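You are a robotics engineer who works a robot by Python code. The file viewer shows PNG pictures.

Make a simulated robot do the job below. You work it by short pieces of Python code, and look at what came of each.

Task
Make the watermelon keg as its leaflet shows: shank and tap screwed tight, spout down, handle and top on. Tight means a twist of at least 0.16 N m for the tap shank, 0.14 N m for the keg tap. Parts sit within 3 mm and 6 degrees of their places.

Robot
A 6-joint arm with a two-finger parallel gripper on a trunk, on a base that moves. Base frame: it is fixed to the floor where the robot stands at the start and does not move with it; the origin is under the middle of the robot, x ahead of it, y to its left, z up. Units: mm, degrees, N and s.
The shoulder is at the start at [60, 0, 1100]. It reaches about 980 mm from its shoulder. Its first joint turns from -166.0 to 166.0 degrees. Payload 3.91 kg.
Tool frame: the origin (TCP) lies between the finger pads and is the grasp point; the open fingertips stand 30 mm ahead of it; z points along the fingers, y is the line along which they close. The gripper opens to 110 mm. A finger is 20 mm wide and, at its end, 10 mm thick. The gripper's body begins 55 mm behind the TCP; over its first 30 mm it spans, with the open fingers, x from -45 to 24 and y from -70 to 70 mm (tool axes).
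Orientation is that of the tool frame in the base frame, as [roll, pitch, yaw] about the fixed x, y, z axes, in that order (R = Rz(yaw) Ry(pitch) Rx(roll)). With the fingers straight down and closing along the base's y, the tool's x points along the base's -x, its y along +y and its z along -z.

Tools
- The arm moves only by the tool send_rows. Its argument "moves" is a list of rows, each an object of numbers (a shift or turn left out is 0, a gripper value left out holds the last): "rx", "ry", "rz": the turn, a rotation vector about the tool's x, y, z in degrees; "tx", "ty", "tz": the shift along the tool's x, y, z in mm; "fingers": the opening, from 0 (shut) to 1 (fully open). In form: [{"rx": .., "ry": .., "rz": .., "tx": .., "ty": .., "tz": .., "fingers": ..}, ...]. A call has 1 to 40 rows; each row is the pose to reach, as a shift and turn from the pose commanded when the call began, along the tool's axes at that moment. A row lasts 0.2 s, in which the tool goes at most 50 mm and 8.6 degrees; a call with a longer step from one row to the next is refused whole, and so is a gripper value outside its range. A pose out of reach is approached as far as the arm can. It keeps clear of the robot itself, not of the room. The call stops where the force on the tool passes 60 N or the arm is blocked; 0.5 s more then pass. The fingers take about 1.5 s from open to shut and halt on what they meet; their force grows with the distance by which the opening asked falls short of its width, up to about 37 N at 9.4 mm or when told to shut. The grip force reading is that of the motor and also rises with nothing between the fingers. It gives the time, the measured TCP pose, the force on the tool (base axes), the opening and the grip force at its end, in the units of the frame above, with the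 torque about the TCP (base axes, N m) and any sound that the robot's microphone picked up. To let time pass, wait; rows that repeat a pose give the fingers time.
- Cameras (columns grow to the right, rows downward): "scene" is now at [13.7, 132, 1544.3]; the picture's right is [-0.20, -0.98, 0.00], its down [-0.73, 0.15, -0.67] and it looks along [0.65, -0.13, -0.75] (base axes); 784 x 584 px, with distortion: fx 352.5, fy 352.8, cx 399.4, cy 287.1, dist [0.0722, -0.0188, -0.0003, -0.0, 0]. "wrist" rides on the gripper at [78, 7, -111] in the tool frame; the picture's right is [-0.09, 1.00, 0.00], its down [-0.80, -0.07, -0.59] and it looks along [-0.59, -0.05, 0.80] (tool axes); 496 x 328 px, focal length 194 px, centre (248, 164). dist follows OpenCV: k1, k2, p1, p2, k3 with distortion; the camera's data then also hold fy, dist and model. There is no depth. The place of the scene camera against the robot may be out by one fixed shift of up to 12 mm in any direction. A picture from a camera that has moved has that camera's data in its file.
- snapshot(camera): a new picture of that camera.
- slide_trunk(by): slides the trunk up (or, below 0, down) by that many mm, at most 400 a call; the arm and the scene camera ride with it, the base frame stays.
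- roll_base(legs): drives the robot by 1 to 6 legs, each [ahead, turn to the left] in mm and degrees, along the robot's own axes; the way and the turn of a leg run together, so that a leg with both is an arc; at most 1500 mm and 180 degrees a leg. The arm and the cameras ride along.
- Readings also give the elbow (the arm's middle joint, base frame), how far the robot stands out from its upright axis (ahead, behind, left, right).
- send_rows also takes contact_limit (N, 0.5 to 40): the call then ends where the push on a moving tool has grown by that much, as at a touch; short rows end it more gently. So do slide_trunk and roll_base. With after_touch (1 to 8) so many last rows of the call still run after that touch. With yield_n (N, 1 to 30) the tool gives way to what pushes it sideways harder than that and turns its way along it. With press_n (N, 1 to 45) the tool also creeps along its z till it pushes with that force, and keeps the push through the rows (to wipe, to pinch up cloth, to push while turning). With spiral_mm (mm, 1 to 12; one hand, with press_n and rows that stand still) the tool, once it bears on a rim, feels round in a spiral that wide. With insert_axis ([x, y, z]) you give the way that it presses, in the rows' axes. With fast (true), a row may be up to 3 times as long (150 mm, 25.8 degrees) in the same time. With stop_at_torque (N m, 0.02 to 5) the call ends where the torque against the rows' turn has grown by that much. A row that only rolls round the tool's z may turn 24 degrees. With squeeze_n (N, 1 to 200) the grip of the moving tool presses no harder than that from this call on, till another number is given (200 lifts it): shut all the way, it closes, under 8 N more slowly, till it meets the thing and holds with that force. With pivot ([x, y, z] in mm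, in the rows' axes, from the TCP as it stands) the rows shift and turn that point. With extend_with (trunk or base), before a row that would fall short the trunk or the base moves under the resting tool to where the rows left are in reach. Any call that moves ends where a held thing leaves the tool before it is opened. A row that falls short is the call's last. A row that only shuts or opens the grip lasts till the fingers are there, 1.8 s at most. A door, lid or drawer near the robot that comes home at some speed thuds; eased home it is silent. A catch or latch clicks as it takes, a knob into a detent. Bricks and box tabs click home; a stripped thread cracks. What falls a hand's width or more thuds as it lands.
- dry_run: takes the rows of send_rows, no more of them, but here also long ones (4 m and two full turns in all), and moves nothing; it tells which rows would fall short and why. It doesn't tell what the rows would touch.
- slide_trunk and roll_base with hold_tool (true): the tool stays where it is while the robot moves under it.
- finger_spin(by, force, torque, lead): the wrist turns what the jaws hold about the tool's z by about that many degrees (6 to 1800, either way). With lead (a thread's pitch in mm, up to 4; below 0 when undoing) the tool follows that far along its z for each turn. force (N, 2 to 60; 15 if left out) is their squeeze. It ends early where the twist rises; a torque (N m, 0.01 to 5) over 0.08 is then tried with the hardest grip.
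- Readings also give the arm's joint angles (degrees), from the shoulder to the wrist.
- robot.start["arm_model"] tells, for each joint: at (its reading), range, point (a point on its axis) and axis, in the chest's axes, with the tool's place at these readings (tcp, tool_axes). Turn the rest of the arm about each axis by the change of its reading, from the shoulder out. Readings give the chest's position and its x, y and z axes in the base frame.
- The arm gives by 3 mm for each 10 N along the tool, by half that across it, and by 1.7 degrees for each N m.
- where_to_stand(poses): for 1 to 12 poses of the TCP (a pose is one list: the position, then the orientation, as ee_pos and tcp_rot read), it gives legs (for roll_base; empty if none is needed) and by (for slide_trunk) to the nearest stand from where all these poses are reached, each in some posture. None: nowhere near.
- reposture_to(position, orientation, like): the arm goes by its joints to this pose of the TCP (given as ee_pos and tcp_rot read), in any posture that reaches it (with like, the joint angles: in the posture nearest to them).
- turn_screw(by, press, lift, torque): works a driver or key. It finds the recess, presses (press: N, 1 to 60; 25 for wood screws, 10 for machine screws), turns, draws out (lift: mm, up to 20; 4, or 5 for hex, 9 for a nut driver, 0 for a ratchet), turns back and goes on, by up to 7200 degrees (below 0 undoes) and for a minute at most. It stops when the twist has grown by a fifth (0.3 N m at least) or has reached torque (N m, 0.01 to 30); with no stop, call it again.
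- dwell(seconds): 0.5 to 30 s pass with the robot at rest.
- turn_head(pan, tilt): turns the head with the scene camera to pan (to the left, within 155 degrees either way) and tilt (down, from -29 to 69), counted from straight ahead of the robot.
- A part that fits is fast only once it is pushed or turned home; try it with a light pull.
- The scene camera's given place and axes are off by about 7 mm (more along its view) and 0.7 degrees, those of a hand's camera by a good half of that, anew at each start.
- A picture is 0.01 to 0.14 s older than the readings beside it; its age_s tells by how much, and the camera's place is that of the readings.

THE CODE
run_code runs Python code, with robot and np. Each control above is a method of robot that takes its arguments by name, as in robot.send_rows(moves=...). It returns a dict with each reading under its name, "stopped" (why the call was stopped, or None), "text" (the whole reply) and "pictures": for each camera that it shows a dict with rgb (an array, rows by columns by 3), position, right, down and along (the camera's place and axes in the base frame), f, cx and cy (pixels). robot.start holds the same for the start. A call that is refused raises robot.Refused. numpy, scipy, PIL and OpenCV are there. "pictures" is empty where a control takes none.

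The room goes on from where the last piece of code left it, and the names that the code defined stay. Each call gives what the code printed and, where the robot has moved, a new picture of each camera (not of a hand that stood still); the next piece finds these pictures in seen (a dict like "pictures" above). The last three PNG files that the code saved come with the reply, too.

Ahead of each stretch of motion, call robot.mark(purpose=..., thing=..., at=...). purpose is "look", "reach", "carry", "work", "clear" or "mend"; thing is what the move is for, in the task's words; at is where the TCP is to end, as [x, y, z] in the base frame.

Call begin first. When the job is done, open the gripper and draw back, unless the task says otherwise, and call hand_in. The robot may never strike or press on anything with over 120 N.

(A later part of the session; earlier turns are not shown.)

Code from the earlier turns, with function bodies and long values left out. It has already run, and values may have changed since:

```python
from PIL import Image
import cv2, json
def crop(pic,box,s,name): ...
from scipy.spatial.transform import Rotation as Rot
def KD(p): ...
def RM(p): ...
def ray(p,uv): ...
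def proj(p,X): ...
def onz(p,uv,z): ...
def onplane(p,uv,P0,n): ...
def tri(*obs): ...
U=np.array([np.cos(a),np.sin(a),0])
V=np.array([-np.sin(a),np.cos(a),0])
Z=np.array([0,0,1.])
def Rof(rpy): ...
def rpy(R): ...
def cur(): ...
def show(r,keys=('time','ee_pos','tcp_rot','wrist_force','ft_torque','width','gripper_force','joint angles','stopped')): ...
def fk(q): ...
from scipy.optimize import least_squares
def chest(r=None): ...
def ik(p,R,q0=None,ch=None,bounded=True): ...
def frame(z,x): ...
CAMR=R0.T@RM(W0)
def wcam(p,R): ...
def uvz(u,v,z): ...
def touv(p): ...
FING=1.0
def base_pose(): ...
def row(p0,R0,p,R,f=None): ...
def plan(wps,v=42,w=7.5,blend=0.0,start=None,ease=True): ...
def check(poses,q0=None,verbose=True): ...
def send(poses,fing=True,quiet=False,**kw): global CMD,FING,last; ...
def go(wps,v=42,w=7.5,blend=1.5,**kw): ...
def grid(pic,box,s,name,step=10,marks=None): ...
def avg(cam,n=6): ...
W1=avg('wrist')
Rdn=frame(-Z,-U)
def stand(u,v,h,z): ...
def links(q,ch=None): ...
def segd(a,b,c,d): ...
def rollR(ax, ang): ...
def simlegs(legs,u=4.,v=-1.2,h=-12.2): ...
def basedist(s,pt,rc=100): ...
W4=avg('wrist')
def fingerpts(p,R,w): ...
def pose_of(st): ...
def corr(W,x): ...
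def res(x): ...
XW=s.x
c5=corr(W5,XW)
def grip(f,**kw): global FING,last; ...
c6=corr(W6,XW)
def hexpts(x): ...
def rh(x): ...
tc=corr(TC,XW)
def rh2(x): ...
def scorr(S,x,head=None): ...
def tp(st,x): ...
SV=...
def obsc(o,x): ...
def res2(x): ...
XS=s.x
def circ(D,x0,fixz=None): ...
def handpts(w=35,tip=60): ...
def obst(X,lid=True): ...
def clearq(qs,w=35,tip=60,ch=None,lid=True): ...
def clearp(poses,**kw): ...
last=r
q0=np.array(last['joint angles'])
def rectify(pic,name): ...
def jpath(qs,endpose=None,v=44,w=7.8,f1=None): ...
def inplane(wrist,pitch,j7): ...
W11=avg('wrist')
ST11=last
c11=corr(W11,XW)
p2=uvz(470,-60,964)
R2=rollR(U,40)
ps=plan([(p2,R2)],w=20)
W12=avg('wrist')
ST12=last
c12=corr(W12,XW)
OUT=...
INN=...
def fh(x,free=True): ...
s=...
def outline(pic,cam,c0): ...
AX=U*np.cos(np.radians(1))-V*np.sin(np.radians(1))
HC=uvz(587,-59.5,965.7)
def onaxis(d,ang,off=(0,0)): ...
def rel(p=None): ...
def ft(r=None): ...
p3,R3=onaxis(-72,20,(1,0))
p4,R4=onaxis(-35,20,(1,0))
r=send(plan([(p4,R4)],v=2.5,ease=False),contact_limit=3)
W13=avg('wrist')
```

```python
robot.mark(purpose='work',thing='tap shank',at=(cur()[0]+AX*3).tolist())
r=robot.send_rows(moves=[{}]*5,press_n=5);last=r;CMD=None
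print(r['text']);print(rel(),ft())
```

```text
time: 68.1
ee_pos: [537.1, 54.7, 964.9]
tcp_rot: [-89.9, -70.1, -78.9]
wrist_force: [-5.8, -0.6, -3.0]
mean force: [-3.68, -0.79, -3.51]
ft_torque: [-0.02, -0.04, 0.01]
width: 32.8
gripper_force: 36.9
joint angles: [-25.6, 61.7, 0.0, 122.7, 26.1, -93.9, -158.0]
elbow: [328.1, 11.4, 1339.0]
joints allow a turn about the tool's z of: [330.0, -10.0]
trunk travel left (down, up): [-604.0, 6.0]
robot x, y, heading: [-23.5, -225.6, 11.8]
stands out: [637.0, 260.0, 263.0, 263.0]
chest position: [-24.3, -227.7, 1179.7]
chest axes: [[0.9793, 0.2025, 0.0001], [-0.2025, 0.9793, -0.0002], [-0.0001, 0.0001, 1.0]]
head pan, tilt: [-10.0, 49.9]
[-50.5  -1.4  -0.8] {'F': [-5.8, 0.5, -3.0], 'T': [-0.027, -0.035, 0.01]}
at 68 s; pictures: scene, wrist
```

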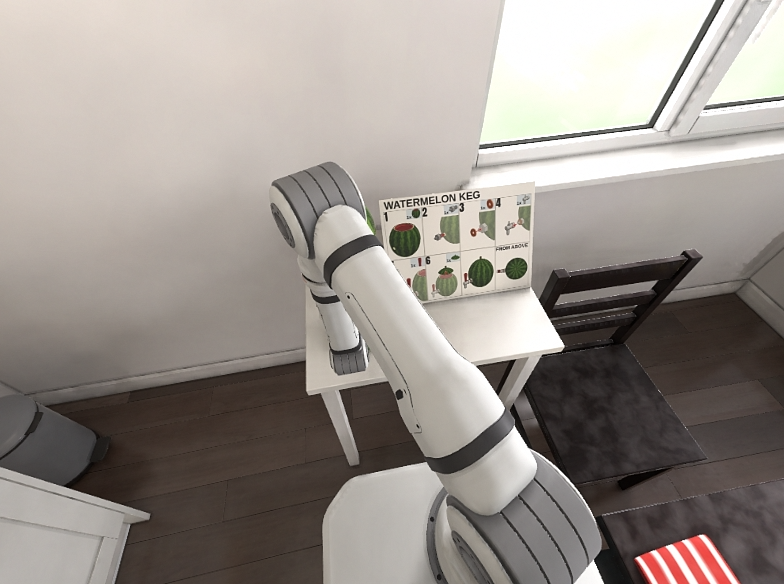

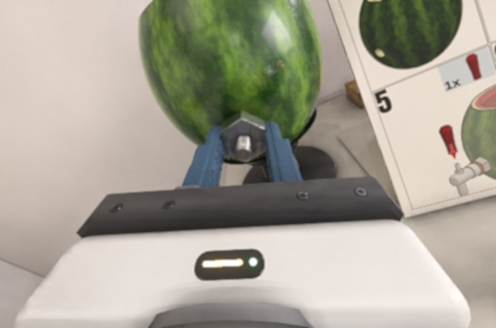

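```python
def roll(ang,step=20,press=5,tq=None,dz=0,**kw):
    global last,CMD
    n=int(np.ceil(abs(ang)/step));rows=[dict(rz=float(ang*(i+1)/n),**({'tz':float(dz*(i+1)/n)} if dz else {})) for i in range(n)]
    if press: kw['press_n']=press
    if tq: kw['stop_at_torque']=tq
    r=robot.send_rows(moves=rows,**kw);last=r;CMD=None
    print('t',r['time'],'rel',rel(),'ang',round(angle(),1),ft(),'w',r['width'],r['stopped'],[l for l in r['text'].split('\n') if 'sound' in l or 'heard' in l or 'allow' in l])
    return r
def angle():
    R=cur()[1];B=frame(AX,Z);M=B.T@R;return np.degrees(np.arctan2(M[1,0],M[0,0]))%360
robot.mark(purpose='work',thing='tap shank',at=(cur()[0]+AX*3).tolist())
r=roll(300,20,5,0.15)
print(r['text'])
```

```text
t 71.6 rel [-46.8  -2.   -1.7] ang 319.9 {'F': [-2.2, -3.4, -1.9], 'T': [-0.022, 0.198, 0.39]} w 32.8 None ["joints allow a turn about the tool's z of: [30.0, -310.0]"]
time: 71.6
ee_pos: [540.8, 54.8, 964.0]
tcp_rot: [90.7, -49.9, 100.9]
wrist_force: [-1.5, -3.8, -1.9]
ft_torque: [-0.06, 0.19, 0.39]
width: 32.8
gripper_force: 36.7
joint angles: [-25.1, 61.3, 0.0, 122.4, 25.5, -92.9, 141.5]
elbow: [326.3, 5.1, 1338.4]
joints allow a turn about the tool's z of: [30.0, -310.0]
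trunk travel left (down, up): [-604.0, 6.0]
robot x, y, heading: [-23.5, -225.6, 11.8]
stands out: [641.0, 260.0, 263.0, 263.0]
chest position: [-24.1, -228.1, 1179.7]
chest axes: [[0.9793, 0.2025, 0.0], [-0.2025, 0.9793, 0.0003], [0.0001, -0.0003, 1.0]]
head pan, tilt: [-10.0, 49.9]
at 72 s; pictures: scene, wrist
```

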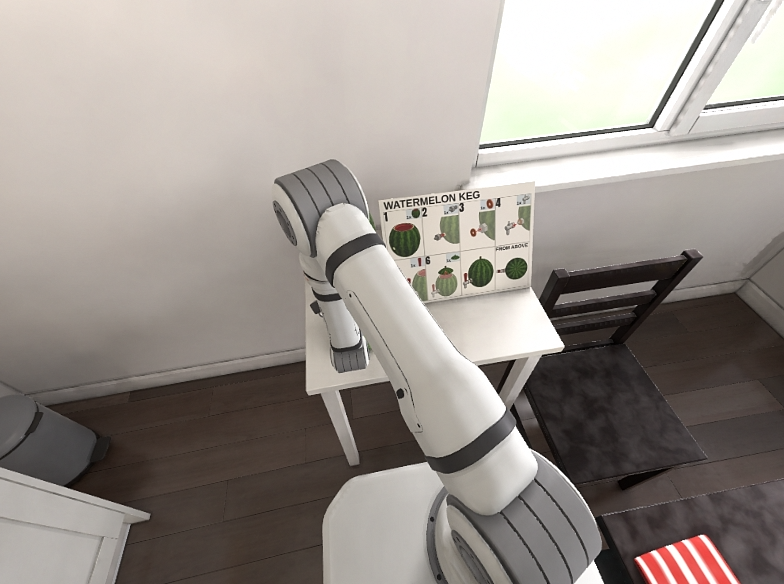

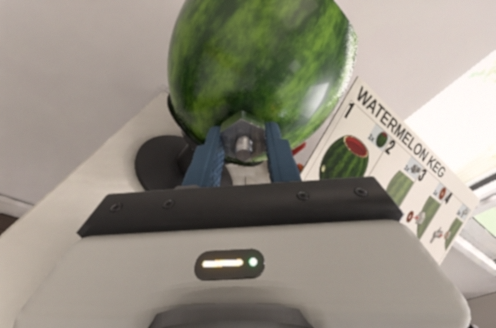

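```python
W14=avg('wrist');ST14=last
r=grip(0.44);print(rel(),ft(),angle())
W15=avg('wrist');ST15=last
def enh(W,box,s,g=0.6):
    x0,y0,x1,y1=box;a=(W['rgb'].astype(float)/255)**g*255;return dict(W,rgb=a.astype(np.uint8))
grid(enh(W14,(0,0,1,1),1),(200,95,290,175),11,'a.png',5);grid(enh(W15,(0,0,1,1),1),(200,95,290,175),11,'b.png',5)
```

```text
{'time': 73.2, 'ee_pos': [540.9, 54.9, 963.7], 'tcp_rot': [90.7, -49.9, 100.9], 'wrist_force': [0.1, -0.7, -0.8], 'ft_torque': [-0.04, -0.02, -0.02], 'width': 48.9, 'gripper_force': 0.1, 'joint angles': [-25.1, 61.4, 0.0, 122.4, 25.4, -93.0, 141.5], 'stopped': None}
[-46.7  -2.   -2. ] {'F': [-0.0, -0.7, -0.8], 'T': [-0.043, -0.012, -0.02]} 319.90038697009356
at 73 s; pictures: scene, wrist, a.png, b.png
```

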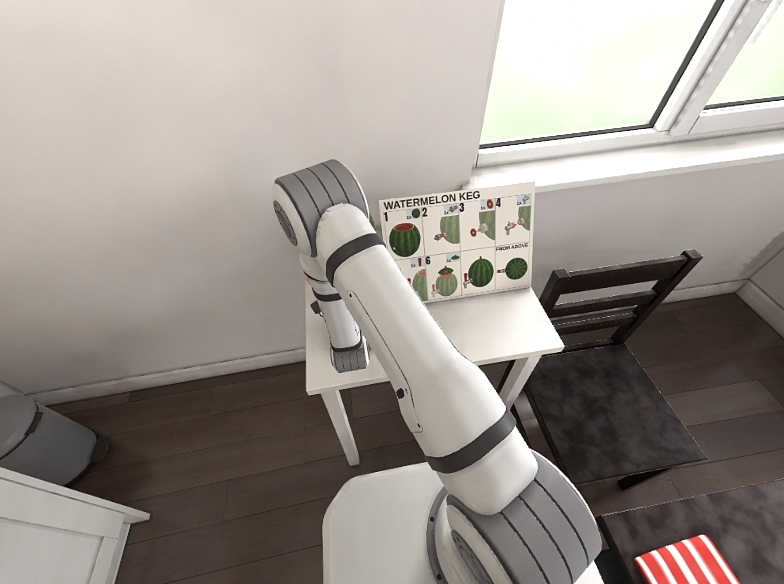

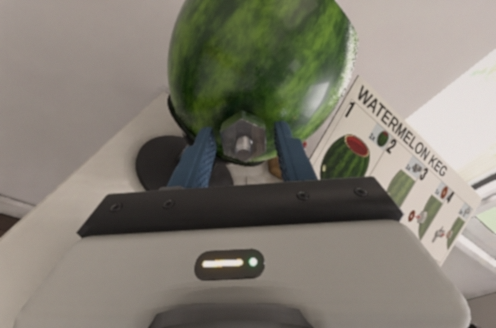

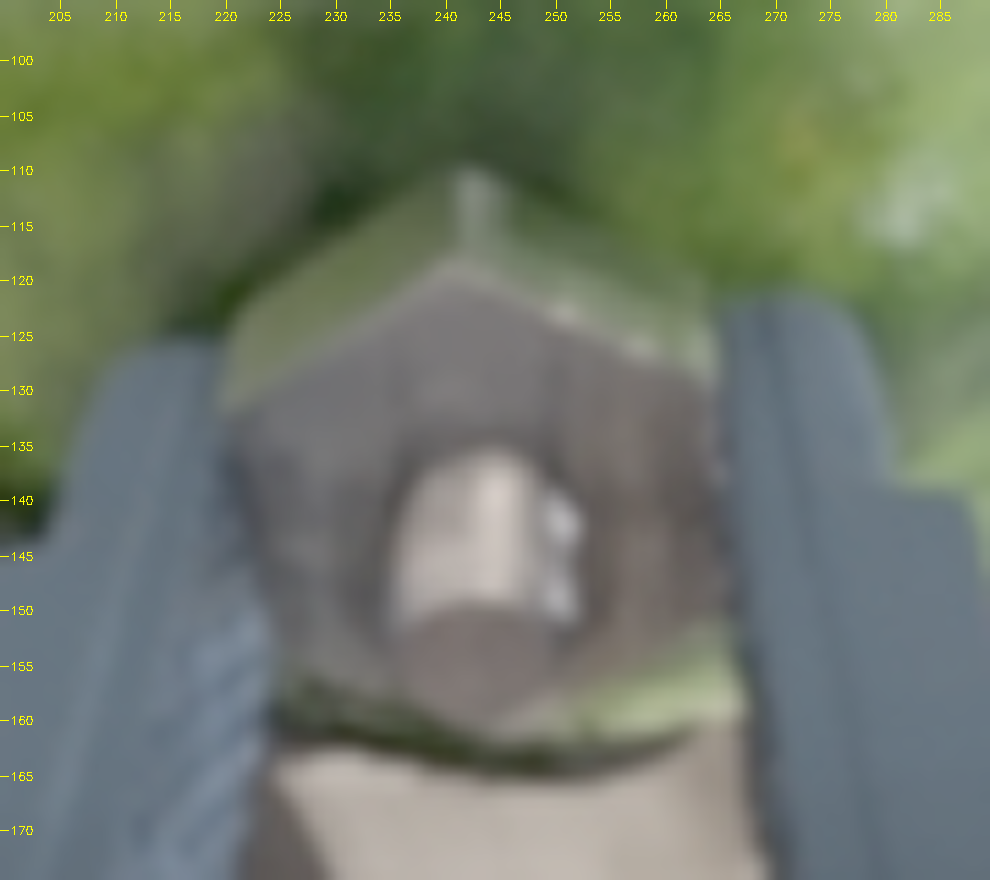

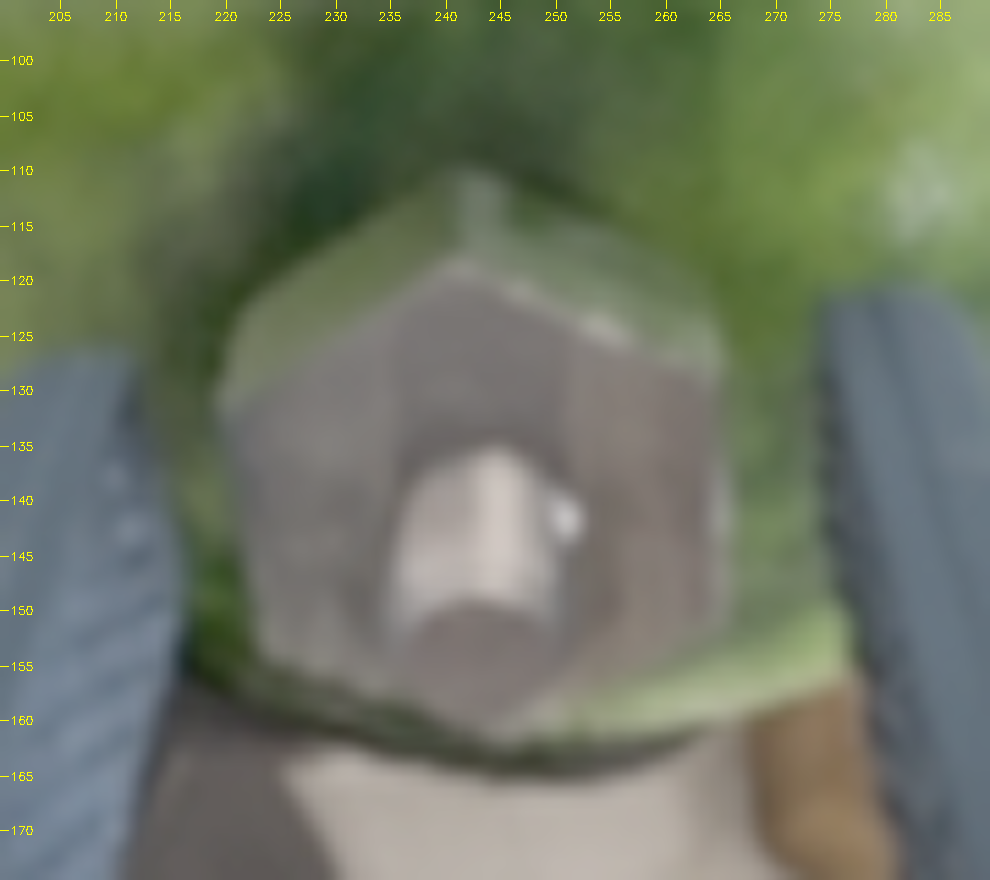

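```python
LL=np.cross(Z,AX)
def rewind(ang,dz=0.,shift=np.zeros(3),rot=np.zeros(3),f=None,piv=22):
    global last,CMD,FING
    p,R=cur();dR=Rot.from_rotvec(np.radians(rot)).as_matrix();c=p+R[:,2]*piv
    R1=dR@R;p1=c+dR@(p-c)+shift+R1[:,2]*dz
    rows=[]
    if abs(dz)>0 or np.any(shift) or np.any(rot): rows.append(row(p,R,p1,R1@Rot.from_euler('z',np.sign(ang)*6,degrees=True).as_matrix(),f));a0=np.sign(ang)*6
    else: a0=0
    n=int(np.ceil(abs(ang-a0)/23.5))
    for i in range(n): rows.append(row(p,R,p1,R1@Rot.from_euler('z',a0+(ang-a0)*(i+1)/n,degrees=True).as_matrix(),f))
    r=robot.send_rows(moves=rows);last=r;CMD=None
    if f is not None: FING=f
    print('back: rel',rel(),'ang',round(angle(),1),ft(),r['stopped'])
robot.mark(purpose='work',thing='tap shank',at=cur()[0].tolist())
rewind(-300,dz=-3.5,shift=LL*0.3+Z*0.8,rot=Z*0.8+LL*0.2)
W16=avg('wrist');ST16=last
r=grip(0);print(rel(),ft())
r=roll(300,20,4,0.1)
grid(enh(W16,(0,0,1,1),1),(200,95,290,175),11,'a.png',5)
```

```text
back: rel [-48.6  -0.4  -0.8] ang 19.8 {'F': [-0.7, 0.0, 0.1], 'T': [0.016, -0.024, 0.01]} None
{'time': 77.5, 'ee_pos': [540.0, 56.3, 965.3], 'tcp_rot': [-90.4, -70.0, -77.9], 'wrist_force': [2.7, -1.0, 0.6], 'ft_torque': [0.01, -0.02, 0.0], 'width': 32.8, 'gripper_force': 37.0, 'joint angles': [-25.2, 61.3, 0.0, 122.7, 25.0, -93.6, -158.3], 'stopped': None}
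[-47.3  -0.4  -0.4] {'F': [2.5, -1.5, 0.6], 'T': [0.006, -0.022, 0.0]}
t 81.2 rel [-43.6  -0.7   0. ] ang 320.0 {'F': [-2.2, -1.6, 0.8], 'T': [-0.035, -0.024, -0.41]} w 32.8 None ["joints allow a turn about the tool's z of: [30.0, -310.0]"]
at 81 s; pictures: scene, wrist, a.png
```

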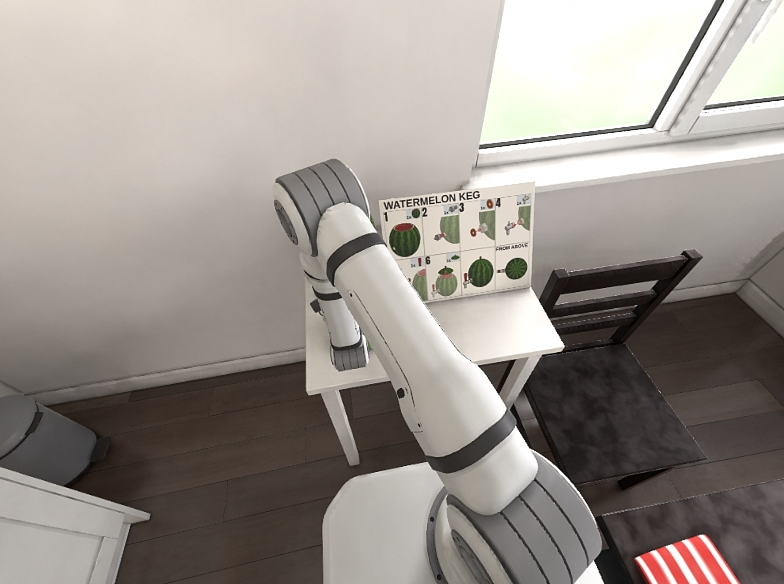

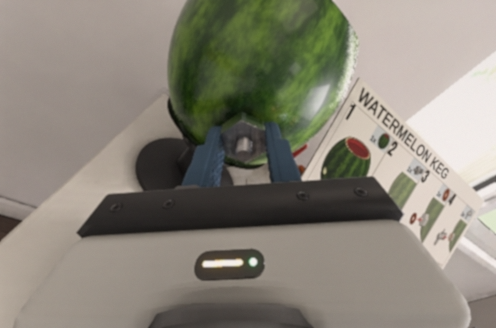

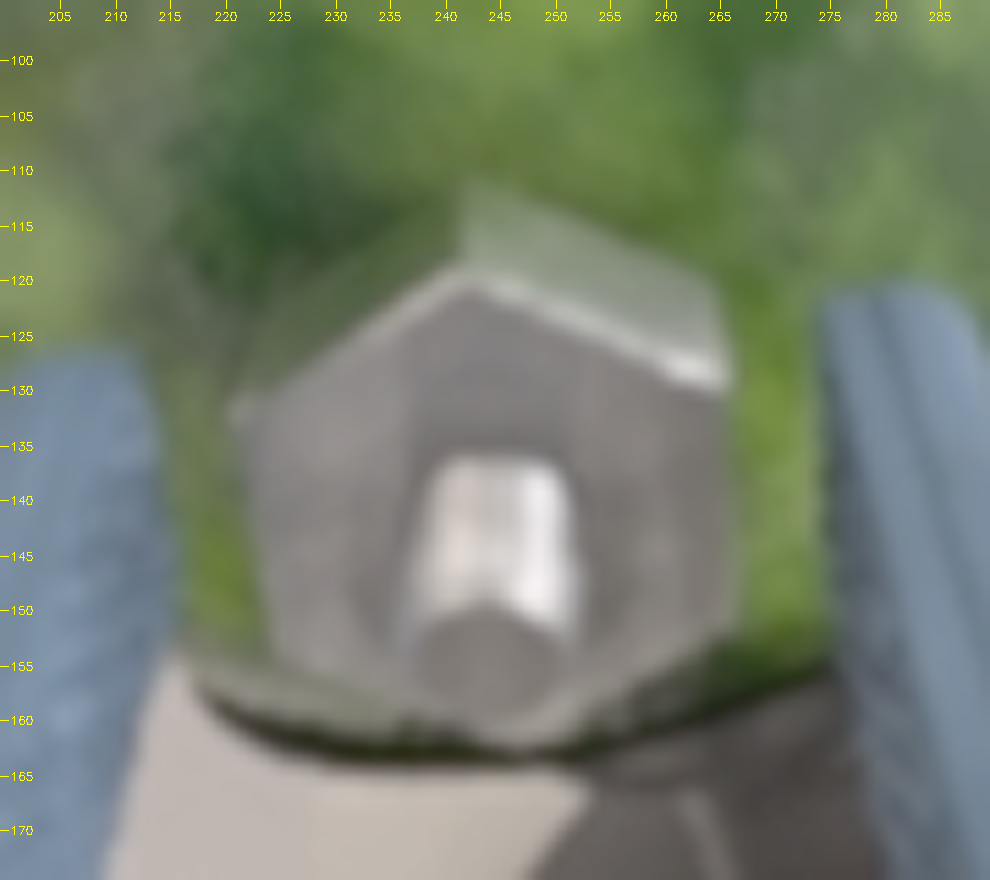

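```python
robot.mark(purpose='work',thing='tap shank',at=(cur()[0]+AX*2).tolist())
r=grip(0.43)
rewind(-300,dz=-4.5,shift=-LL*0.3,rot=-Z*0.4)
r=grip(0);print(rel(),ft())
r=roll(300,20,4,0.1)
W17=avg('wrist');grid(enh(W17,(0,0,1,1),1),(200,95,290,175),11,'a.png',5)
```

```text
{'time': 81.7, 'ee_pos': [543.1, 57.8, 965.7], 'tcp_rot': [90.6, -50.2, 101.7], 'wrist_force': [0.4, 0.3, 0.1], 'ft_torque': [0.0, 0.0, 0.0], 'width': 46.9, 'gripper_force': 0.0, 'joint angles': [-24.8, 61.3, 0.0, 121.9, 24.5, -92.6, 141.5], 'stopped': None}
back: rel [-47.    0.2   0.9] ang 19.7 {'F': [0.2, -0.7, -0.6], 'T': [0.002, -0.041, 0.02]} None
{'time': 86.2, 'ee_pos': [540.6, 55.0, 966.0], 'tcp_rot': [-90.5, -70.2, -77.9], 'wrist_force': [-0.5, -2.6, 0.6], 'ft_torque': [0.0, -0.03, -0.04], 'width': 32.9, 'gripper_force': 36.9, 'joint angles': [-25.1, 61.2, 0.0, 122.5, 25.2, -93.2, -158.6], 'stopped': None}
[-47.   -1.8   0.3] {'F': [-1.0, -2.5, 0.6], 'T': [-0.006, -0.029, -0.04]}
t 89.7 rel [-42.2   0.    0.7] ang 320.2 {'F': [-3.4, 0.1, 0.3], 'T': [-0.023, -0.067, -0.06]} w 32.9 None ["joints allow a turn about the tool's z of: [30.0, -310.0]"]
at 90 s; pictures: scene, wrist, a.png
```

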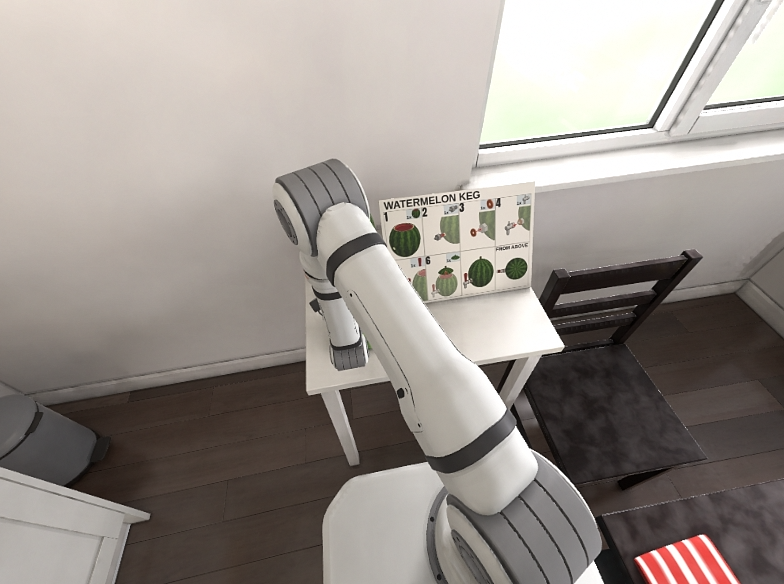

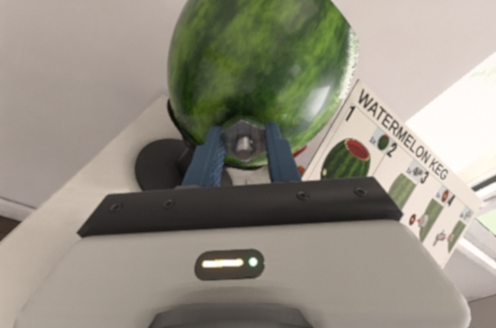

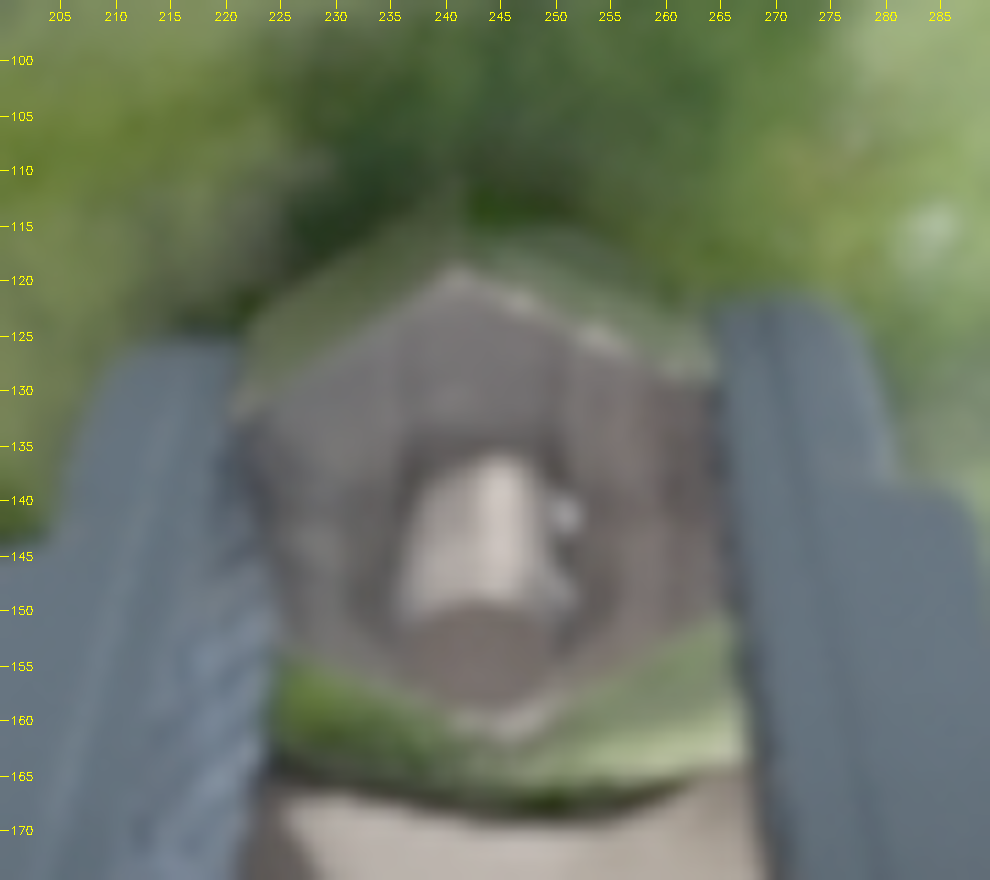

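```python
robot.mark(purpose='work',thing='tap shank',at=(cur()[0]+AX*2).tolist())
r=grip(0.43)
rewind(-300,dz=-2.0)
r=grip(0);print(rel(),ft())
r=roll(300,12,4,0.1)
W18=avg('wrist');grid(enh(W18,(0,0,1,1),1),(200,95,290,175),11,'a.png',5)
```

```text
{'time': 90.3, 'ee_pos': [547.7, 56.8, 967.1], 'tcp_rot': [90.4, -50.0, 101.2], 'wrist_force': [-1.3, -0.2, -0.2], 'ft_torque': [0.03, -0.01, 0.0], 'width': 47.0, 'gripper_force': 0.0, 'joint angles': [-24.9, 61.2, 0.0, 121.6, 25.0, -92.4, 141.2], 'stopped': None}
back: rel [-43.3  -0.4  -0.3] ang 19.9 {'F': [-0.1, -0.1, 0.6], 'T': [-0.022, -0.006, 0.0]} None
{'time': 94.7, 'ee_pos': [543.9, 57.0, 965.4], 'tcp_rot': [-91.0, -70.2, -77.4], 'wrist_force': [-0.7, 0.7, 0.5], 'ft_torque': [0.0, -0.01, 0.03], 'width': 33.1, 'gripper_force': 37.0, 'joint angles': [-25.0, 61.2, 0.0, 122.1, 25.2, -92.6, -158.8], 'stopped': None}
[-43.3  -0.5  -0.3] {'F': [-0.6, 0.8, 0.5], 'T': [-0.002, -0.01, 0.03]}
t 98.2 rel [-40.4  -0.4   0.7] ang 182.4 {'F': [-1.2, -0.3, 0.2], 'T': [0.127, 0.077, 0.03]} w 33.1 stopped in row 15: the torque grew by the amount asked; the commanded pose is now the measured one ["joints allow a turn about the tool's z of: [160.0, -170.0]"]
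at 98 s; pictures: scene, wrist, a.png
```

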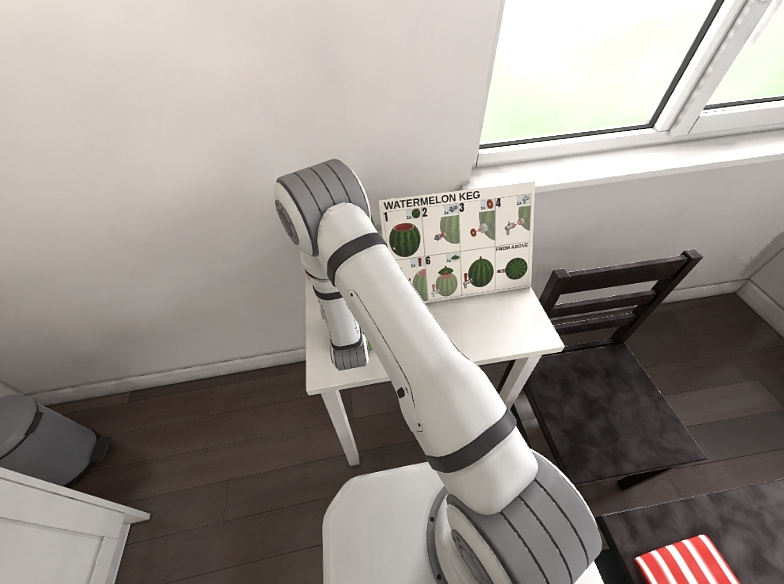

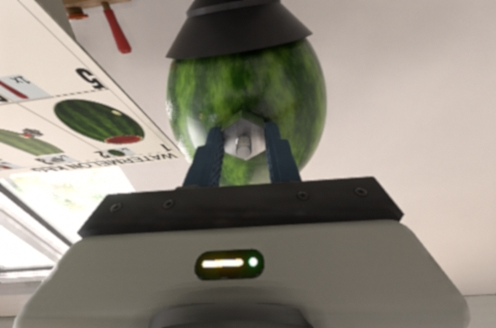

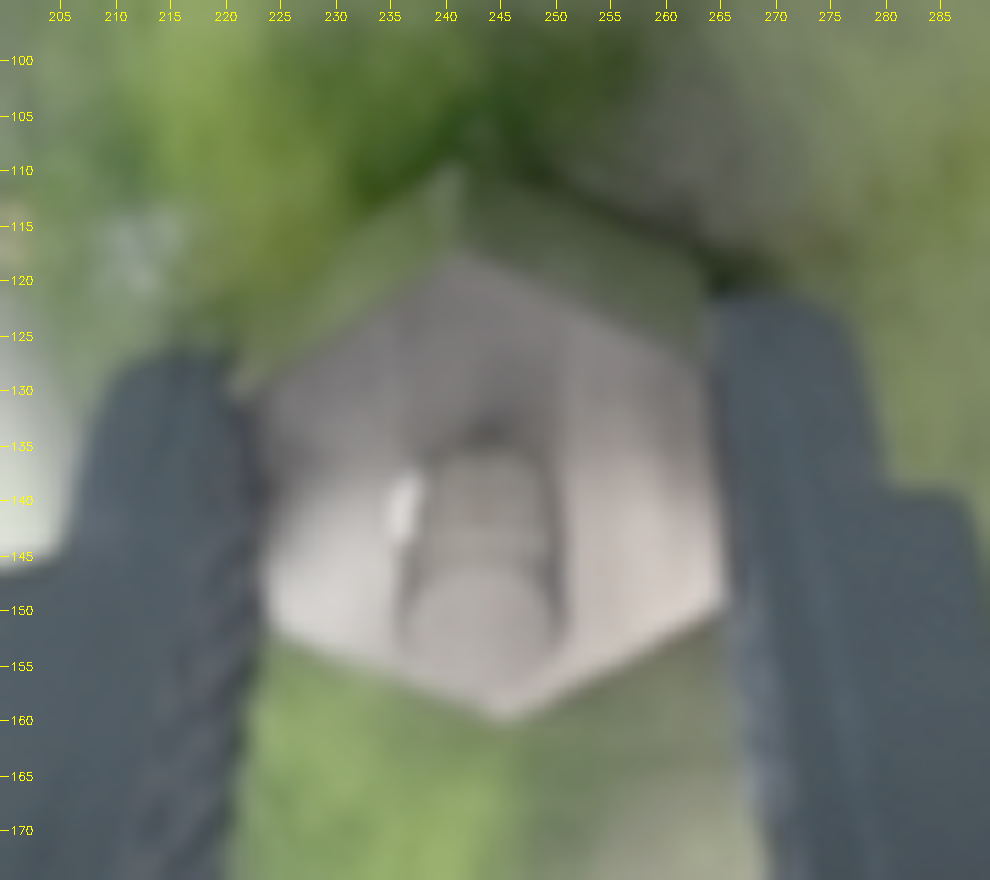

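```python
def tq_now(n=4):
    global last
    T=[];F=[]
    for i in range(n):
        r=robot.snapshot(camera='wrist')
        if 'ft_torque' in r: T.append(r['ft_torque']);F.append(r['wrist_force'])
    return T
print(robot.snapshot(camera='wrist').keys())
def nudge(a,hold=2,**kw):
    global last,CMD
    n=max(1,int(np.ceil(abs(a)/1.5)))
    r=robot.send_rows(moves=[dict(rz=float(a*(i+1)/n)) for i in range(n)]+[dict(rz=float(a))]*hold,**kw);last=r;CMD=None
    t=-np.array(r['ft_torque'])@AX
    print('ang',round(angle(),1),'j7',r['joint angles'][6],'twist',round(t,3),ft(),'w',r['width'],r['stopped'],[l for l in r['text'].split('\n') if 'sound' in l or 'heard' in l]);return t
robot.mark(purpose='work',thing='tap shank',at=cur()[0].tolist())
for i in range(3):
    t=nudge(1.5,hold=1)
    if t>0.18: break
```

```text
dict_keys(['stopped', 'text', 'taken', 'pictures'])
ang 183.4 j7 4.5 twist 0.153 {'F': [0.1, -0.5, 1.9], 'T': [-0.153, 0.051, 0.03]} w 33.1 None []
ang 184.7 j7 6.0 twist 0.18 {'F': [-0.2, -0.7, 2.9], 'T': [-0.18, 0.015, -0.02]} w 33.1 None []
at 100 s; pictures: scene, wrist
```

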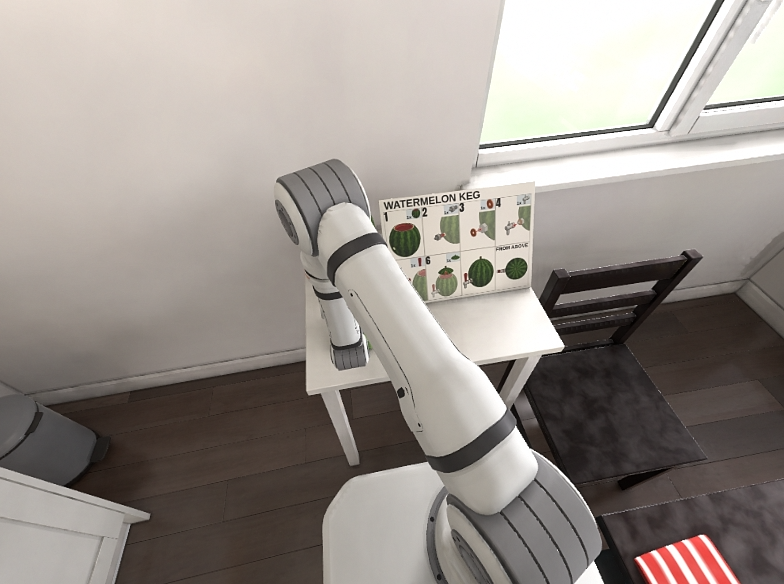

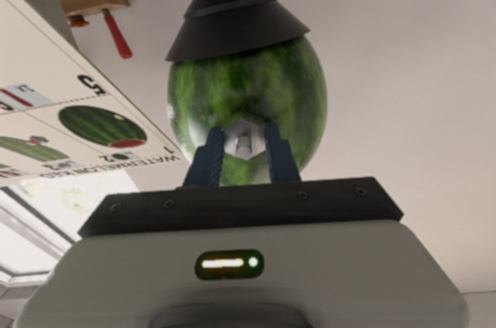

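```python
for i in range(4):
    t=nudge(3,hold=1)
    if t>0.225: break
```

```text
ang 187.6 j7 8.8 twist 0.2 {'F': [0.4, 0.3, 4.2], 'T': [-0.2, -0.032, -0.04]} w 33.1 None []
ang 190.5 j7 11.6 twist 0.277 {'F': [0.5, 0.7, 4.2], 'T': [-0.277, -0.006, -0.03]} w 33.1 None []
at 102 s; pictures: scene, wrist
```

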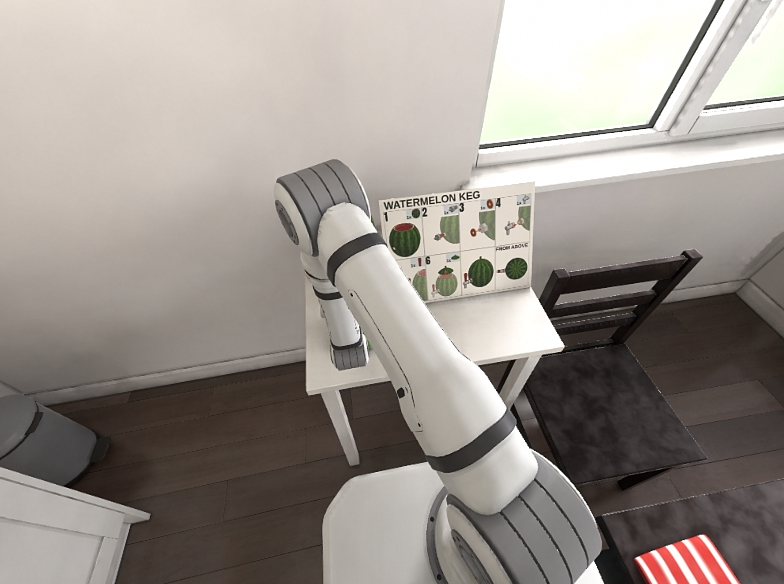

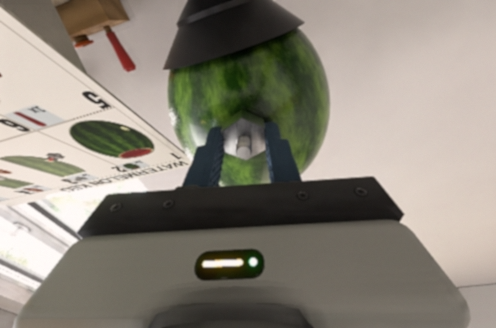

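```python
AX=U*np.cos(np.radians(.6))-V*np.sin(np.radians(.6));LL=np.cross(Z,AX)
SHK=dict(last)
robot.mark(purpose='clear',thing='tap shank',at=(cur()[0]-AX*80).tolist())
r=grip(0.44)
W19=avg('wrist');ST19=last;c19=corr(W19,XW)
p,R=cur();print(rel(),R[:,2]@LL,R[2,2])
r=go([(p-AX*35,R),(p-AX*85+Z*3,rollR(AX,160))],v=25,blend=1)
W20=avg('wrist');ST20=last;c20=corr(W20,XW)
grid(enh(W19,(0,0,1,1),1,.8),(205,95,285,175),11,'a.png',5);grid(enh(W20,(0,0,1,1),1,.8),(215,70,275,130),15,'b.png',5)
grid(W19,(50,0,160,90),9,'c.png',10)
```

```text
{'time': 102.4, 'ee_pos': [546.0, 57.5, 965.3], 'tcp_rot': [89.5, 79.2, 101.3], 'wrist_force': [0.9, 0.1, 0.3], 'ft_torque': [0.03, -0.01, 0.0], 'width': 49.0, 'gripper_force': 0.0, 'joint angles': [-24.8, 61.6, 0.0, 121.5, 24.8, -92.9, 12.2], 'stopped': None}
[-41.2  -0.1  -0.4] 0.003336082598753889 0.0016351896934642673
{'time': 104.2, 'ee_pos': [462.0, 40.0, 968.2], 'tcp_rot': [-90.0, 70.3, -78.4], 'wrist_force': [0.3, -0.4, 0.8], 'ft_torque': [-0.03, 0.02, -0.04], 'width': 49.0, 'gripper_force': 0.0, 'joint angles': [-31.4, 61.7, 0.0, 133.1, 32.3, -102.6, -11.9], 'stopped': None}
at 104 s; pictures: scene, wrist, a.png, b.png, c.png
```

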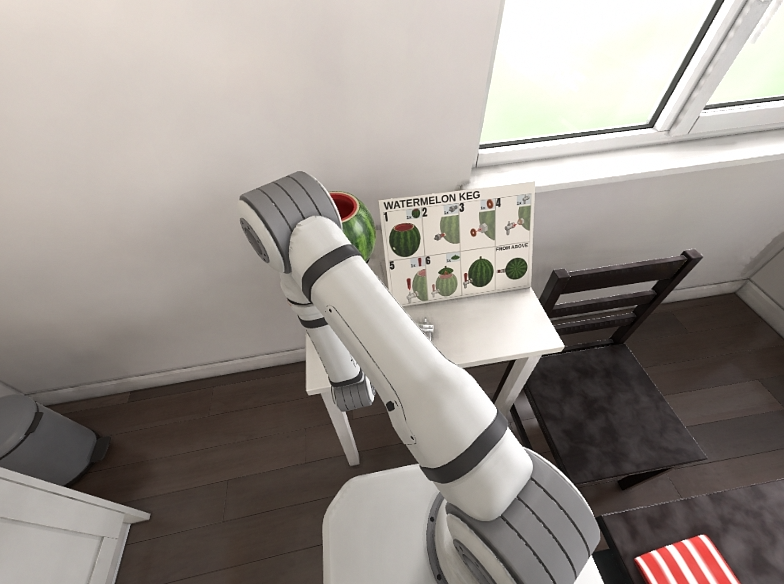

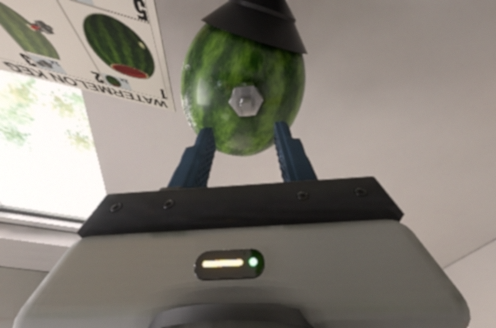

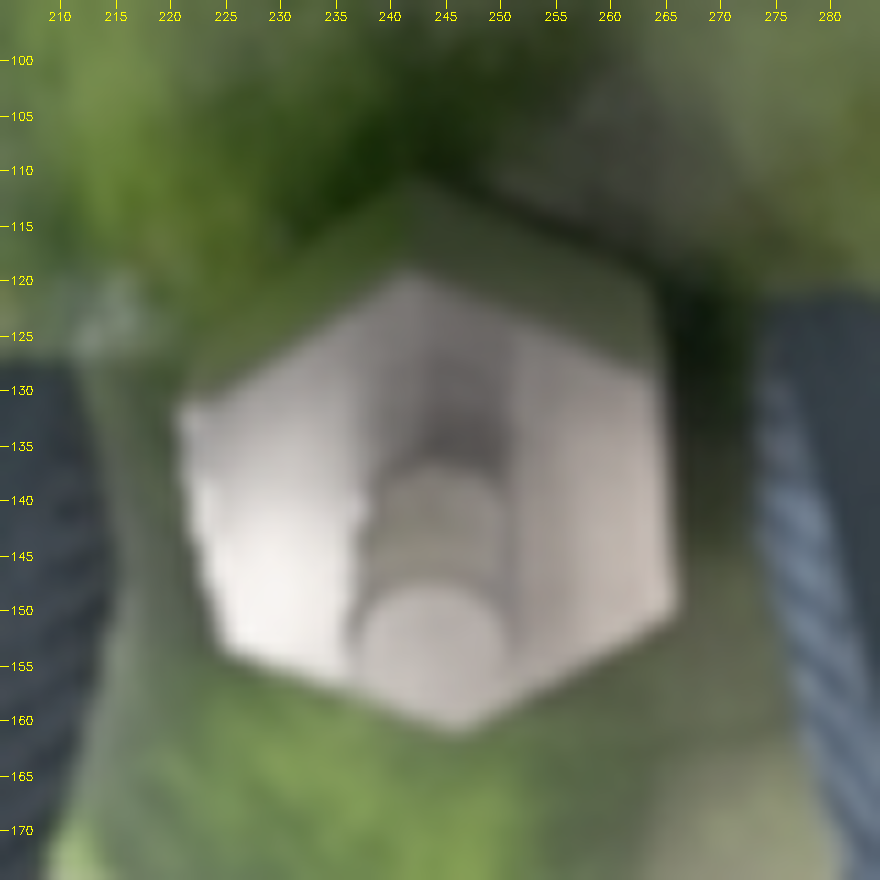

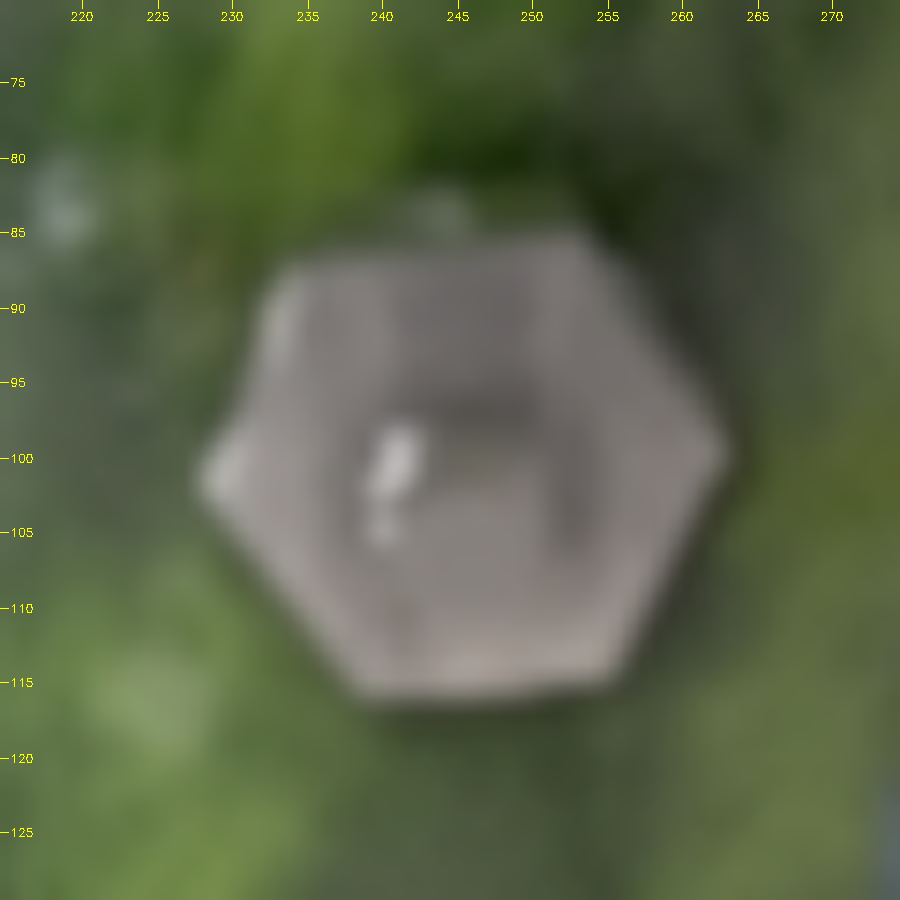

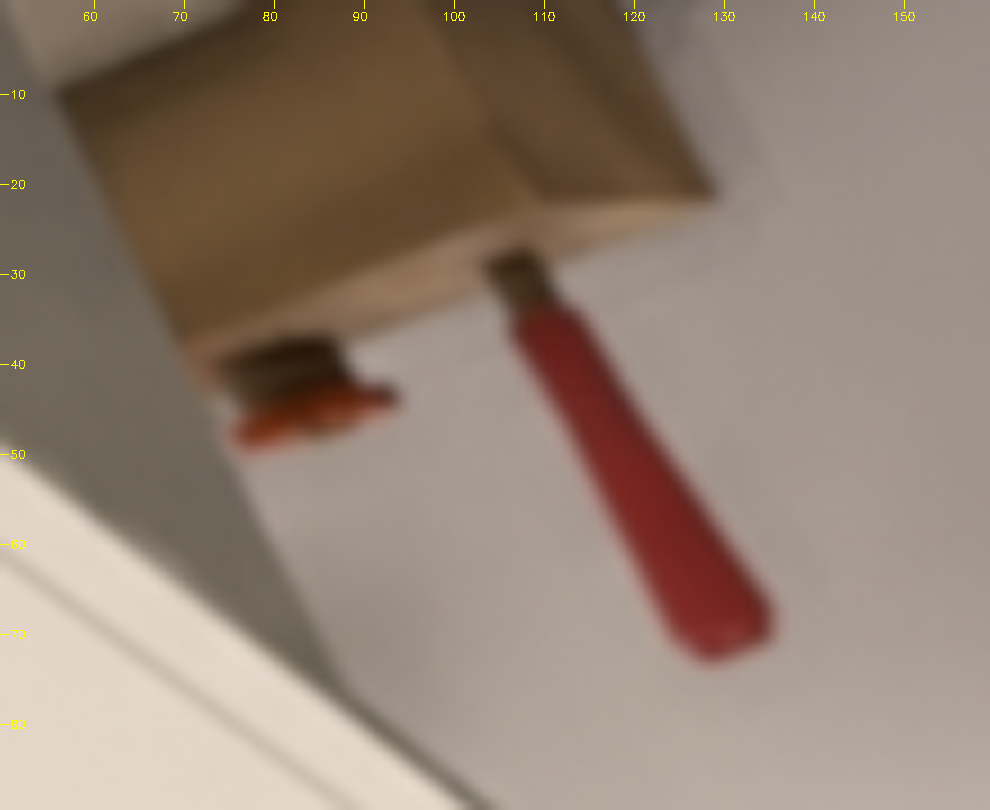

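```python
HV19=[(241.5,119),(264.7,129.5),(266.3,150.3),(246,161.3),(224.7,153.7),(220.7,131.7)]
HV20=[(253.3,85),(263.2,99.7),(255.5,114.7),(238.3,116),(227.5,101.5),(233.2,87)]
def hexM(x):
    c=HC+AX*x[0]+LL*x[1]+Z*x[2];B=rollR(AX,x[4])
    return np.array([c+x[3]*(B[:,0]*np.cos(np.radians(60*k))+B[:,1]*np.sin(np.radians(60*k))) for k in range(6)])
def rh(x): H=hexM(x);return np.r_[(proj(c19,H)-HV19).ravel(),(proj(c20,H)-HV20).ravel()]
s=least_squares(rh,[-22,0,0,19.5,190]);print(np.round(s.x,2).tolist(),np.round(s.fun,1));HM=s.x
cc=HC+AX*HM[0]+LL*HM[1]+Z*HM[2]
for L_ in(14,16,18): print(L_,proj(c19,cc-AX*L_))
print('washer side',[touv(onplane(c19,uv,uvz(843,-332.5,0),np.cross(Z,uvz(843,-332.5,0)-c19['position']*[1,1,0]) if False else (uvz(843,-332.5,0)-c19['position'])*[1,1,0])) for uv in [(75.5,48.5),(94,43.5),(85.5,48),(84,44)]])
nrm=(uvz(843.5,-278,0)-c19['position'])*[1,1,0]
print('handle side',[touv(onplane(c19,uv,uvz(843.5,-278,0),nrm)) for uv in [(106,28),(106.3,36),(114,34),(125,71),(135.5,67.5),(131.5,72)]])
def circfit(obs,x0):
    def f(x): return np.array([np.linalg.norm(onz(c,uv,x[2])-uvz(*x[:3]))-x[3] for c,pts in obs for uv in pts])
    s=least_squares(f,x0);return np.round(s.x,1).tolist(),np.round(s.fun,1)
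c4=corr(W4,XW);c1=corr(W1,XW)
print('peg',circfit([(c6,[(314,138),(329.7,135),(323.5,129.7),(321,144),(317,132),(327.5,141)]),(c5,[(297,110),(308.7,108),(304,103.3),(302,114.7)]),(c4,[(279.3,90),(286.8,89.5),(283.3,86),(282.7,93.7)]),(c1,[(187.3,114.5),(191.8,114.5)])],[843,-332,848,5.5]))
print('washer',circfit([(c6,[(343.8,131),(317,154.3),(336,147),(340,121),(300,135)]),(c5,[(285.5,111),(319.3,105),(300,124),(314,118)]),(c4,[(272,90.5),(294.3,88.5),(282,101)]),(c1,[(197.3,114.5),(190,122)])],[843,-332,846,16.5]))
```

```text
[-22.13, -0.79, -0.45, 19.19, 191.23] [-0.  -0.6  0.6 -0.8 -0.2  0.3  0.4  0.6  0.   0.1 -0.1  0.7 -0.6 -0.2
 -1.  -0.  -1.1 -0.2 -0.3 -0.3  0.5  0.8  1.6 -0.8]
14 [[244.  151.7]]
16 [[244.  153.3]]
18 [[243.9 154.9]]
washer side [array([ 834.9, -343.7,  848.2]), array([ 853.1, -318.7,  849.2]), array([ 843.3, -332.1,  851.7]), array([ 844.3, -330.7,  845.7])]
handle side [array([ 844.6, -276.1,  836.9]), array([ 841.3, -281.7,  847.1]), array([ 847.9, -270.5,  847.7]), array([ 839.2, -285.2,  904.4]), array([ 849.5, -267.9,  905. ]), array([ 844. , -277.2,  909.6])]
peg ([841.4, -333.6, 852.0, 5.7], array([ 0.3, -0.4,  0. ,  0.5,  0.4,  0.2, -0.3,  0.1,  0.1, -0. , -0.4,
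       -0.1, -0.5,  0.1,  0.5, -0.6]))
washer ([842.9, -333.0, 848.7, 16.5], array([-0.2, -0.1,  0.2, -0.3, -0.1,  0.2,  0.1, -0.6, -0.1, -0.1,  0.3,
        0.1,  0.4,  0.1]))
at 104 s; pictures: none, as the robot has not moved
```

```python
pe=uvz(672,-333,1135);qe,e=ik(pe,Rdn,q0)
qb2=inplane(uvz(450,-290,1320),15,-10);qc2=inplane(uvz(305,-185,1150),60,-11)
ps,Q=jpath([last['joint angles'],qc2,qb2,qe],(pe,Rdn),f1=0.43);print(len(ps),clearq(Q,w=48,tip=30))
robot.mark(purpose='reach',thing='washer',at=(pe+U*165).tolist())
r=send(ps)
W21=avg('wrist');S21=avg('scene');ST21=last
if not r['stopped']:
    r=robot.roll_base(legs=[[165,0]]);last=r;CMD=None;show(r);print(touv(chest()[0]),touv(cur()[0]),r['robot x, y, heading'])
```

```text
17 {'melon': 71, 'leaf': 51, 'table': 75, 'wall': 181, 'lid': 57, 'arm_melon': 245, 'arm_leaf': 221, 'arm_table': 341, 'arm_wall': 176, 'arm_lid': 127}
{'time': 108.0, 'ee_pos': [726.4, -184.7, 1130.9], 'tcp_rot': [179.6, -0.1, -167.6], 'wrist_force': [0.0, 0.1, -0.4], 'ft_torque': [-0.01, 0.0, -0.02], 'width': 48.2, 'gripper_force': 0.1, 'joint angles': [9.2, 49.5, 0.0, 57.7, 0.4, 72.9, -10.0], 'stopped': None}
{'time': 110.1, 'ee_pos': [889.1, -149.7, 1131.4], 'tcp_rot': [179.7, 0.0, -167.6], 'wrist_force': [0.3, -0.5, -0.2], 'ft_torque': [-0.01, -0.03, -0.01], 'width': 48.2, 'gripper_force': 0.0, 'joint angles': [9.2, 49.3, 0.0, 58.0, 0.4, 72.6, -10.0], 'stopped': None}
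[  94.1 -219.  1179.2] [ 837.4 -334.2 1131.4] [140.4, -194.7, 11.6]
at 110 s; pictures: scene, wrist
```

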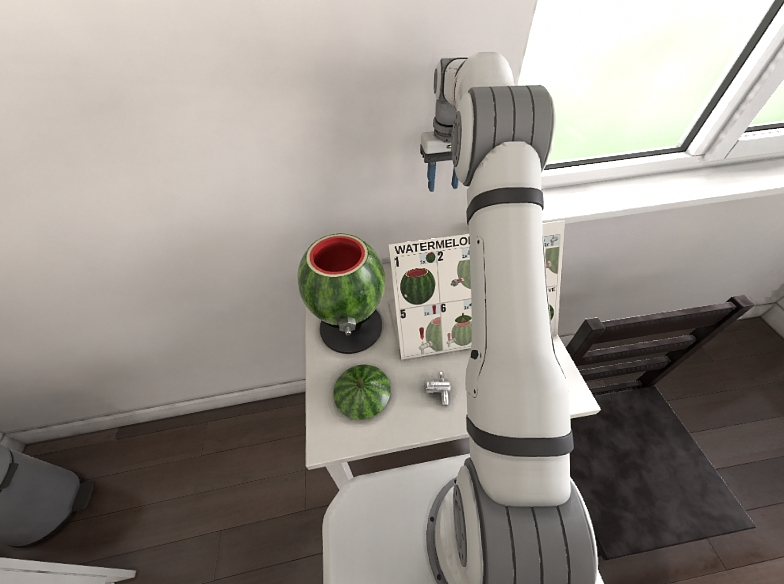

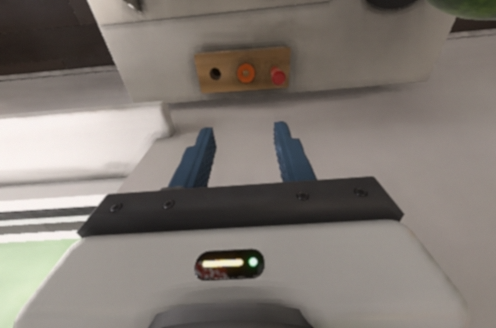

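```python
for uv in [(288,122),(293.5,137),(301,138),(319,180)]: print(onplane(tc,uv,[10,0,0],np.array([1.,0,0]))-[0,25.35,0])
pa=uvz(842.5,-333,945)
robot.mark(purpose='reach',thing='washer',at=pa.tolist())
r=go([(uvz(842.5,-333,1030),Rdn,0.39),(pa,Rdn,0.38)],v=40,blend=1)
W22=avg('wrist');ST22=last;c22=corr(W22,XW)
ring=lambda c,rad,n=12:[c+rad*(U*np.cos(a)+V*np.sin(a)) for a in np.linspace(0,2*np.pi,n,endpoint=False)]
grid(W22,(195,70,345,170),7,'a.png',marks=proj(c22,ring(uvz(842.5,-333,849),16.5)))
print(touv(cur()[0]))
```

```text
[10.   9.3 24.9]
[10.   9.   1.6]
[10.  13.4 -0.5]
[ 10.   12.8 -41.7]
{'time': 112.0, 'ee_pos': [892.1, -147.9, 946.1], 'tcp_rot': [-179.9, 0.1, -167.6], 'wrist_force': [-0.2, 0.4, -0.3], 'ft_torque': [0.02, 0.02, 0.02], 'width': 42.0, 'gripper_force': 0.1, 'joint angles': [8.8, 62.3, 0.0, 62.7, -0.2, 54.9, -9.4], 'stopped': None}
[ 840.7 -333.1  946.1]
at 112 s; pictures: scene, wrist, a.png
```

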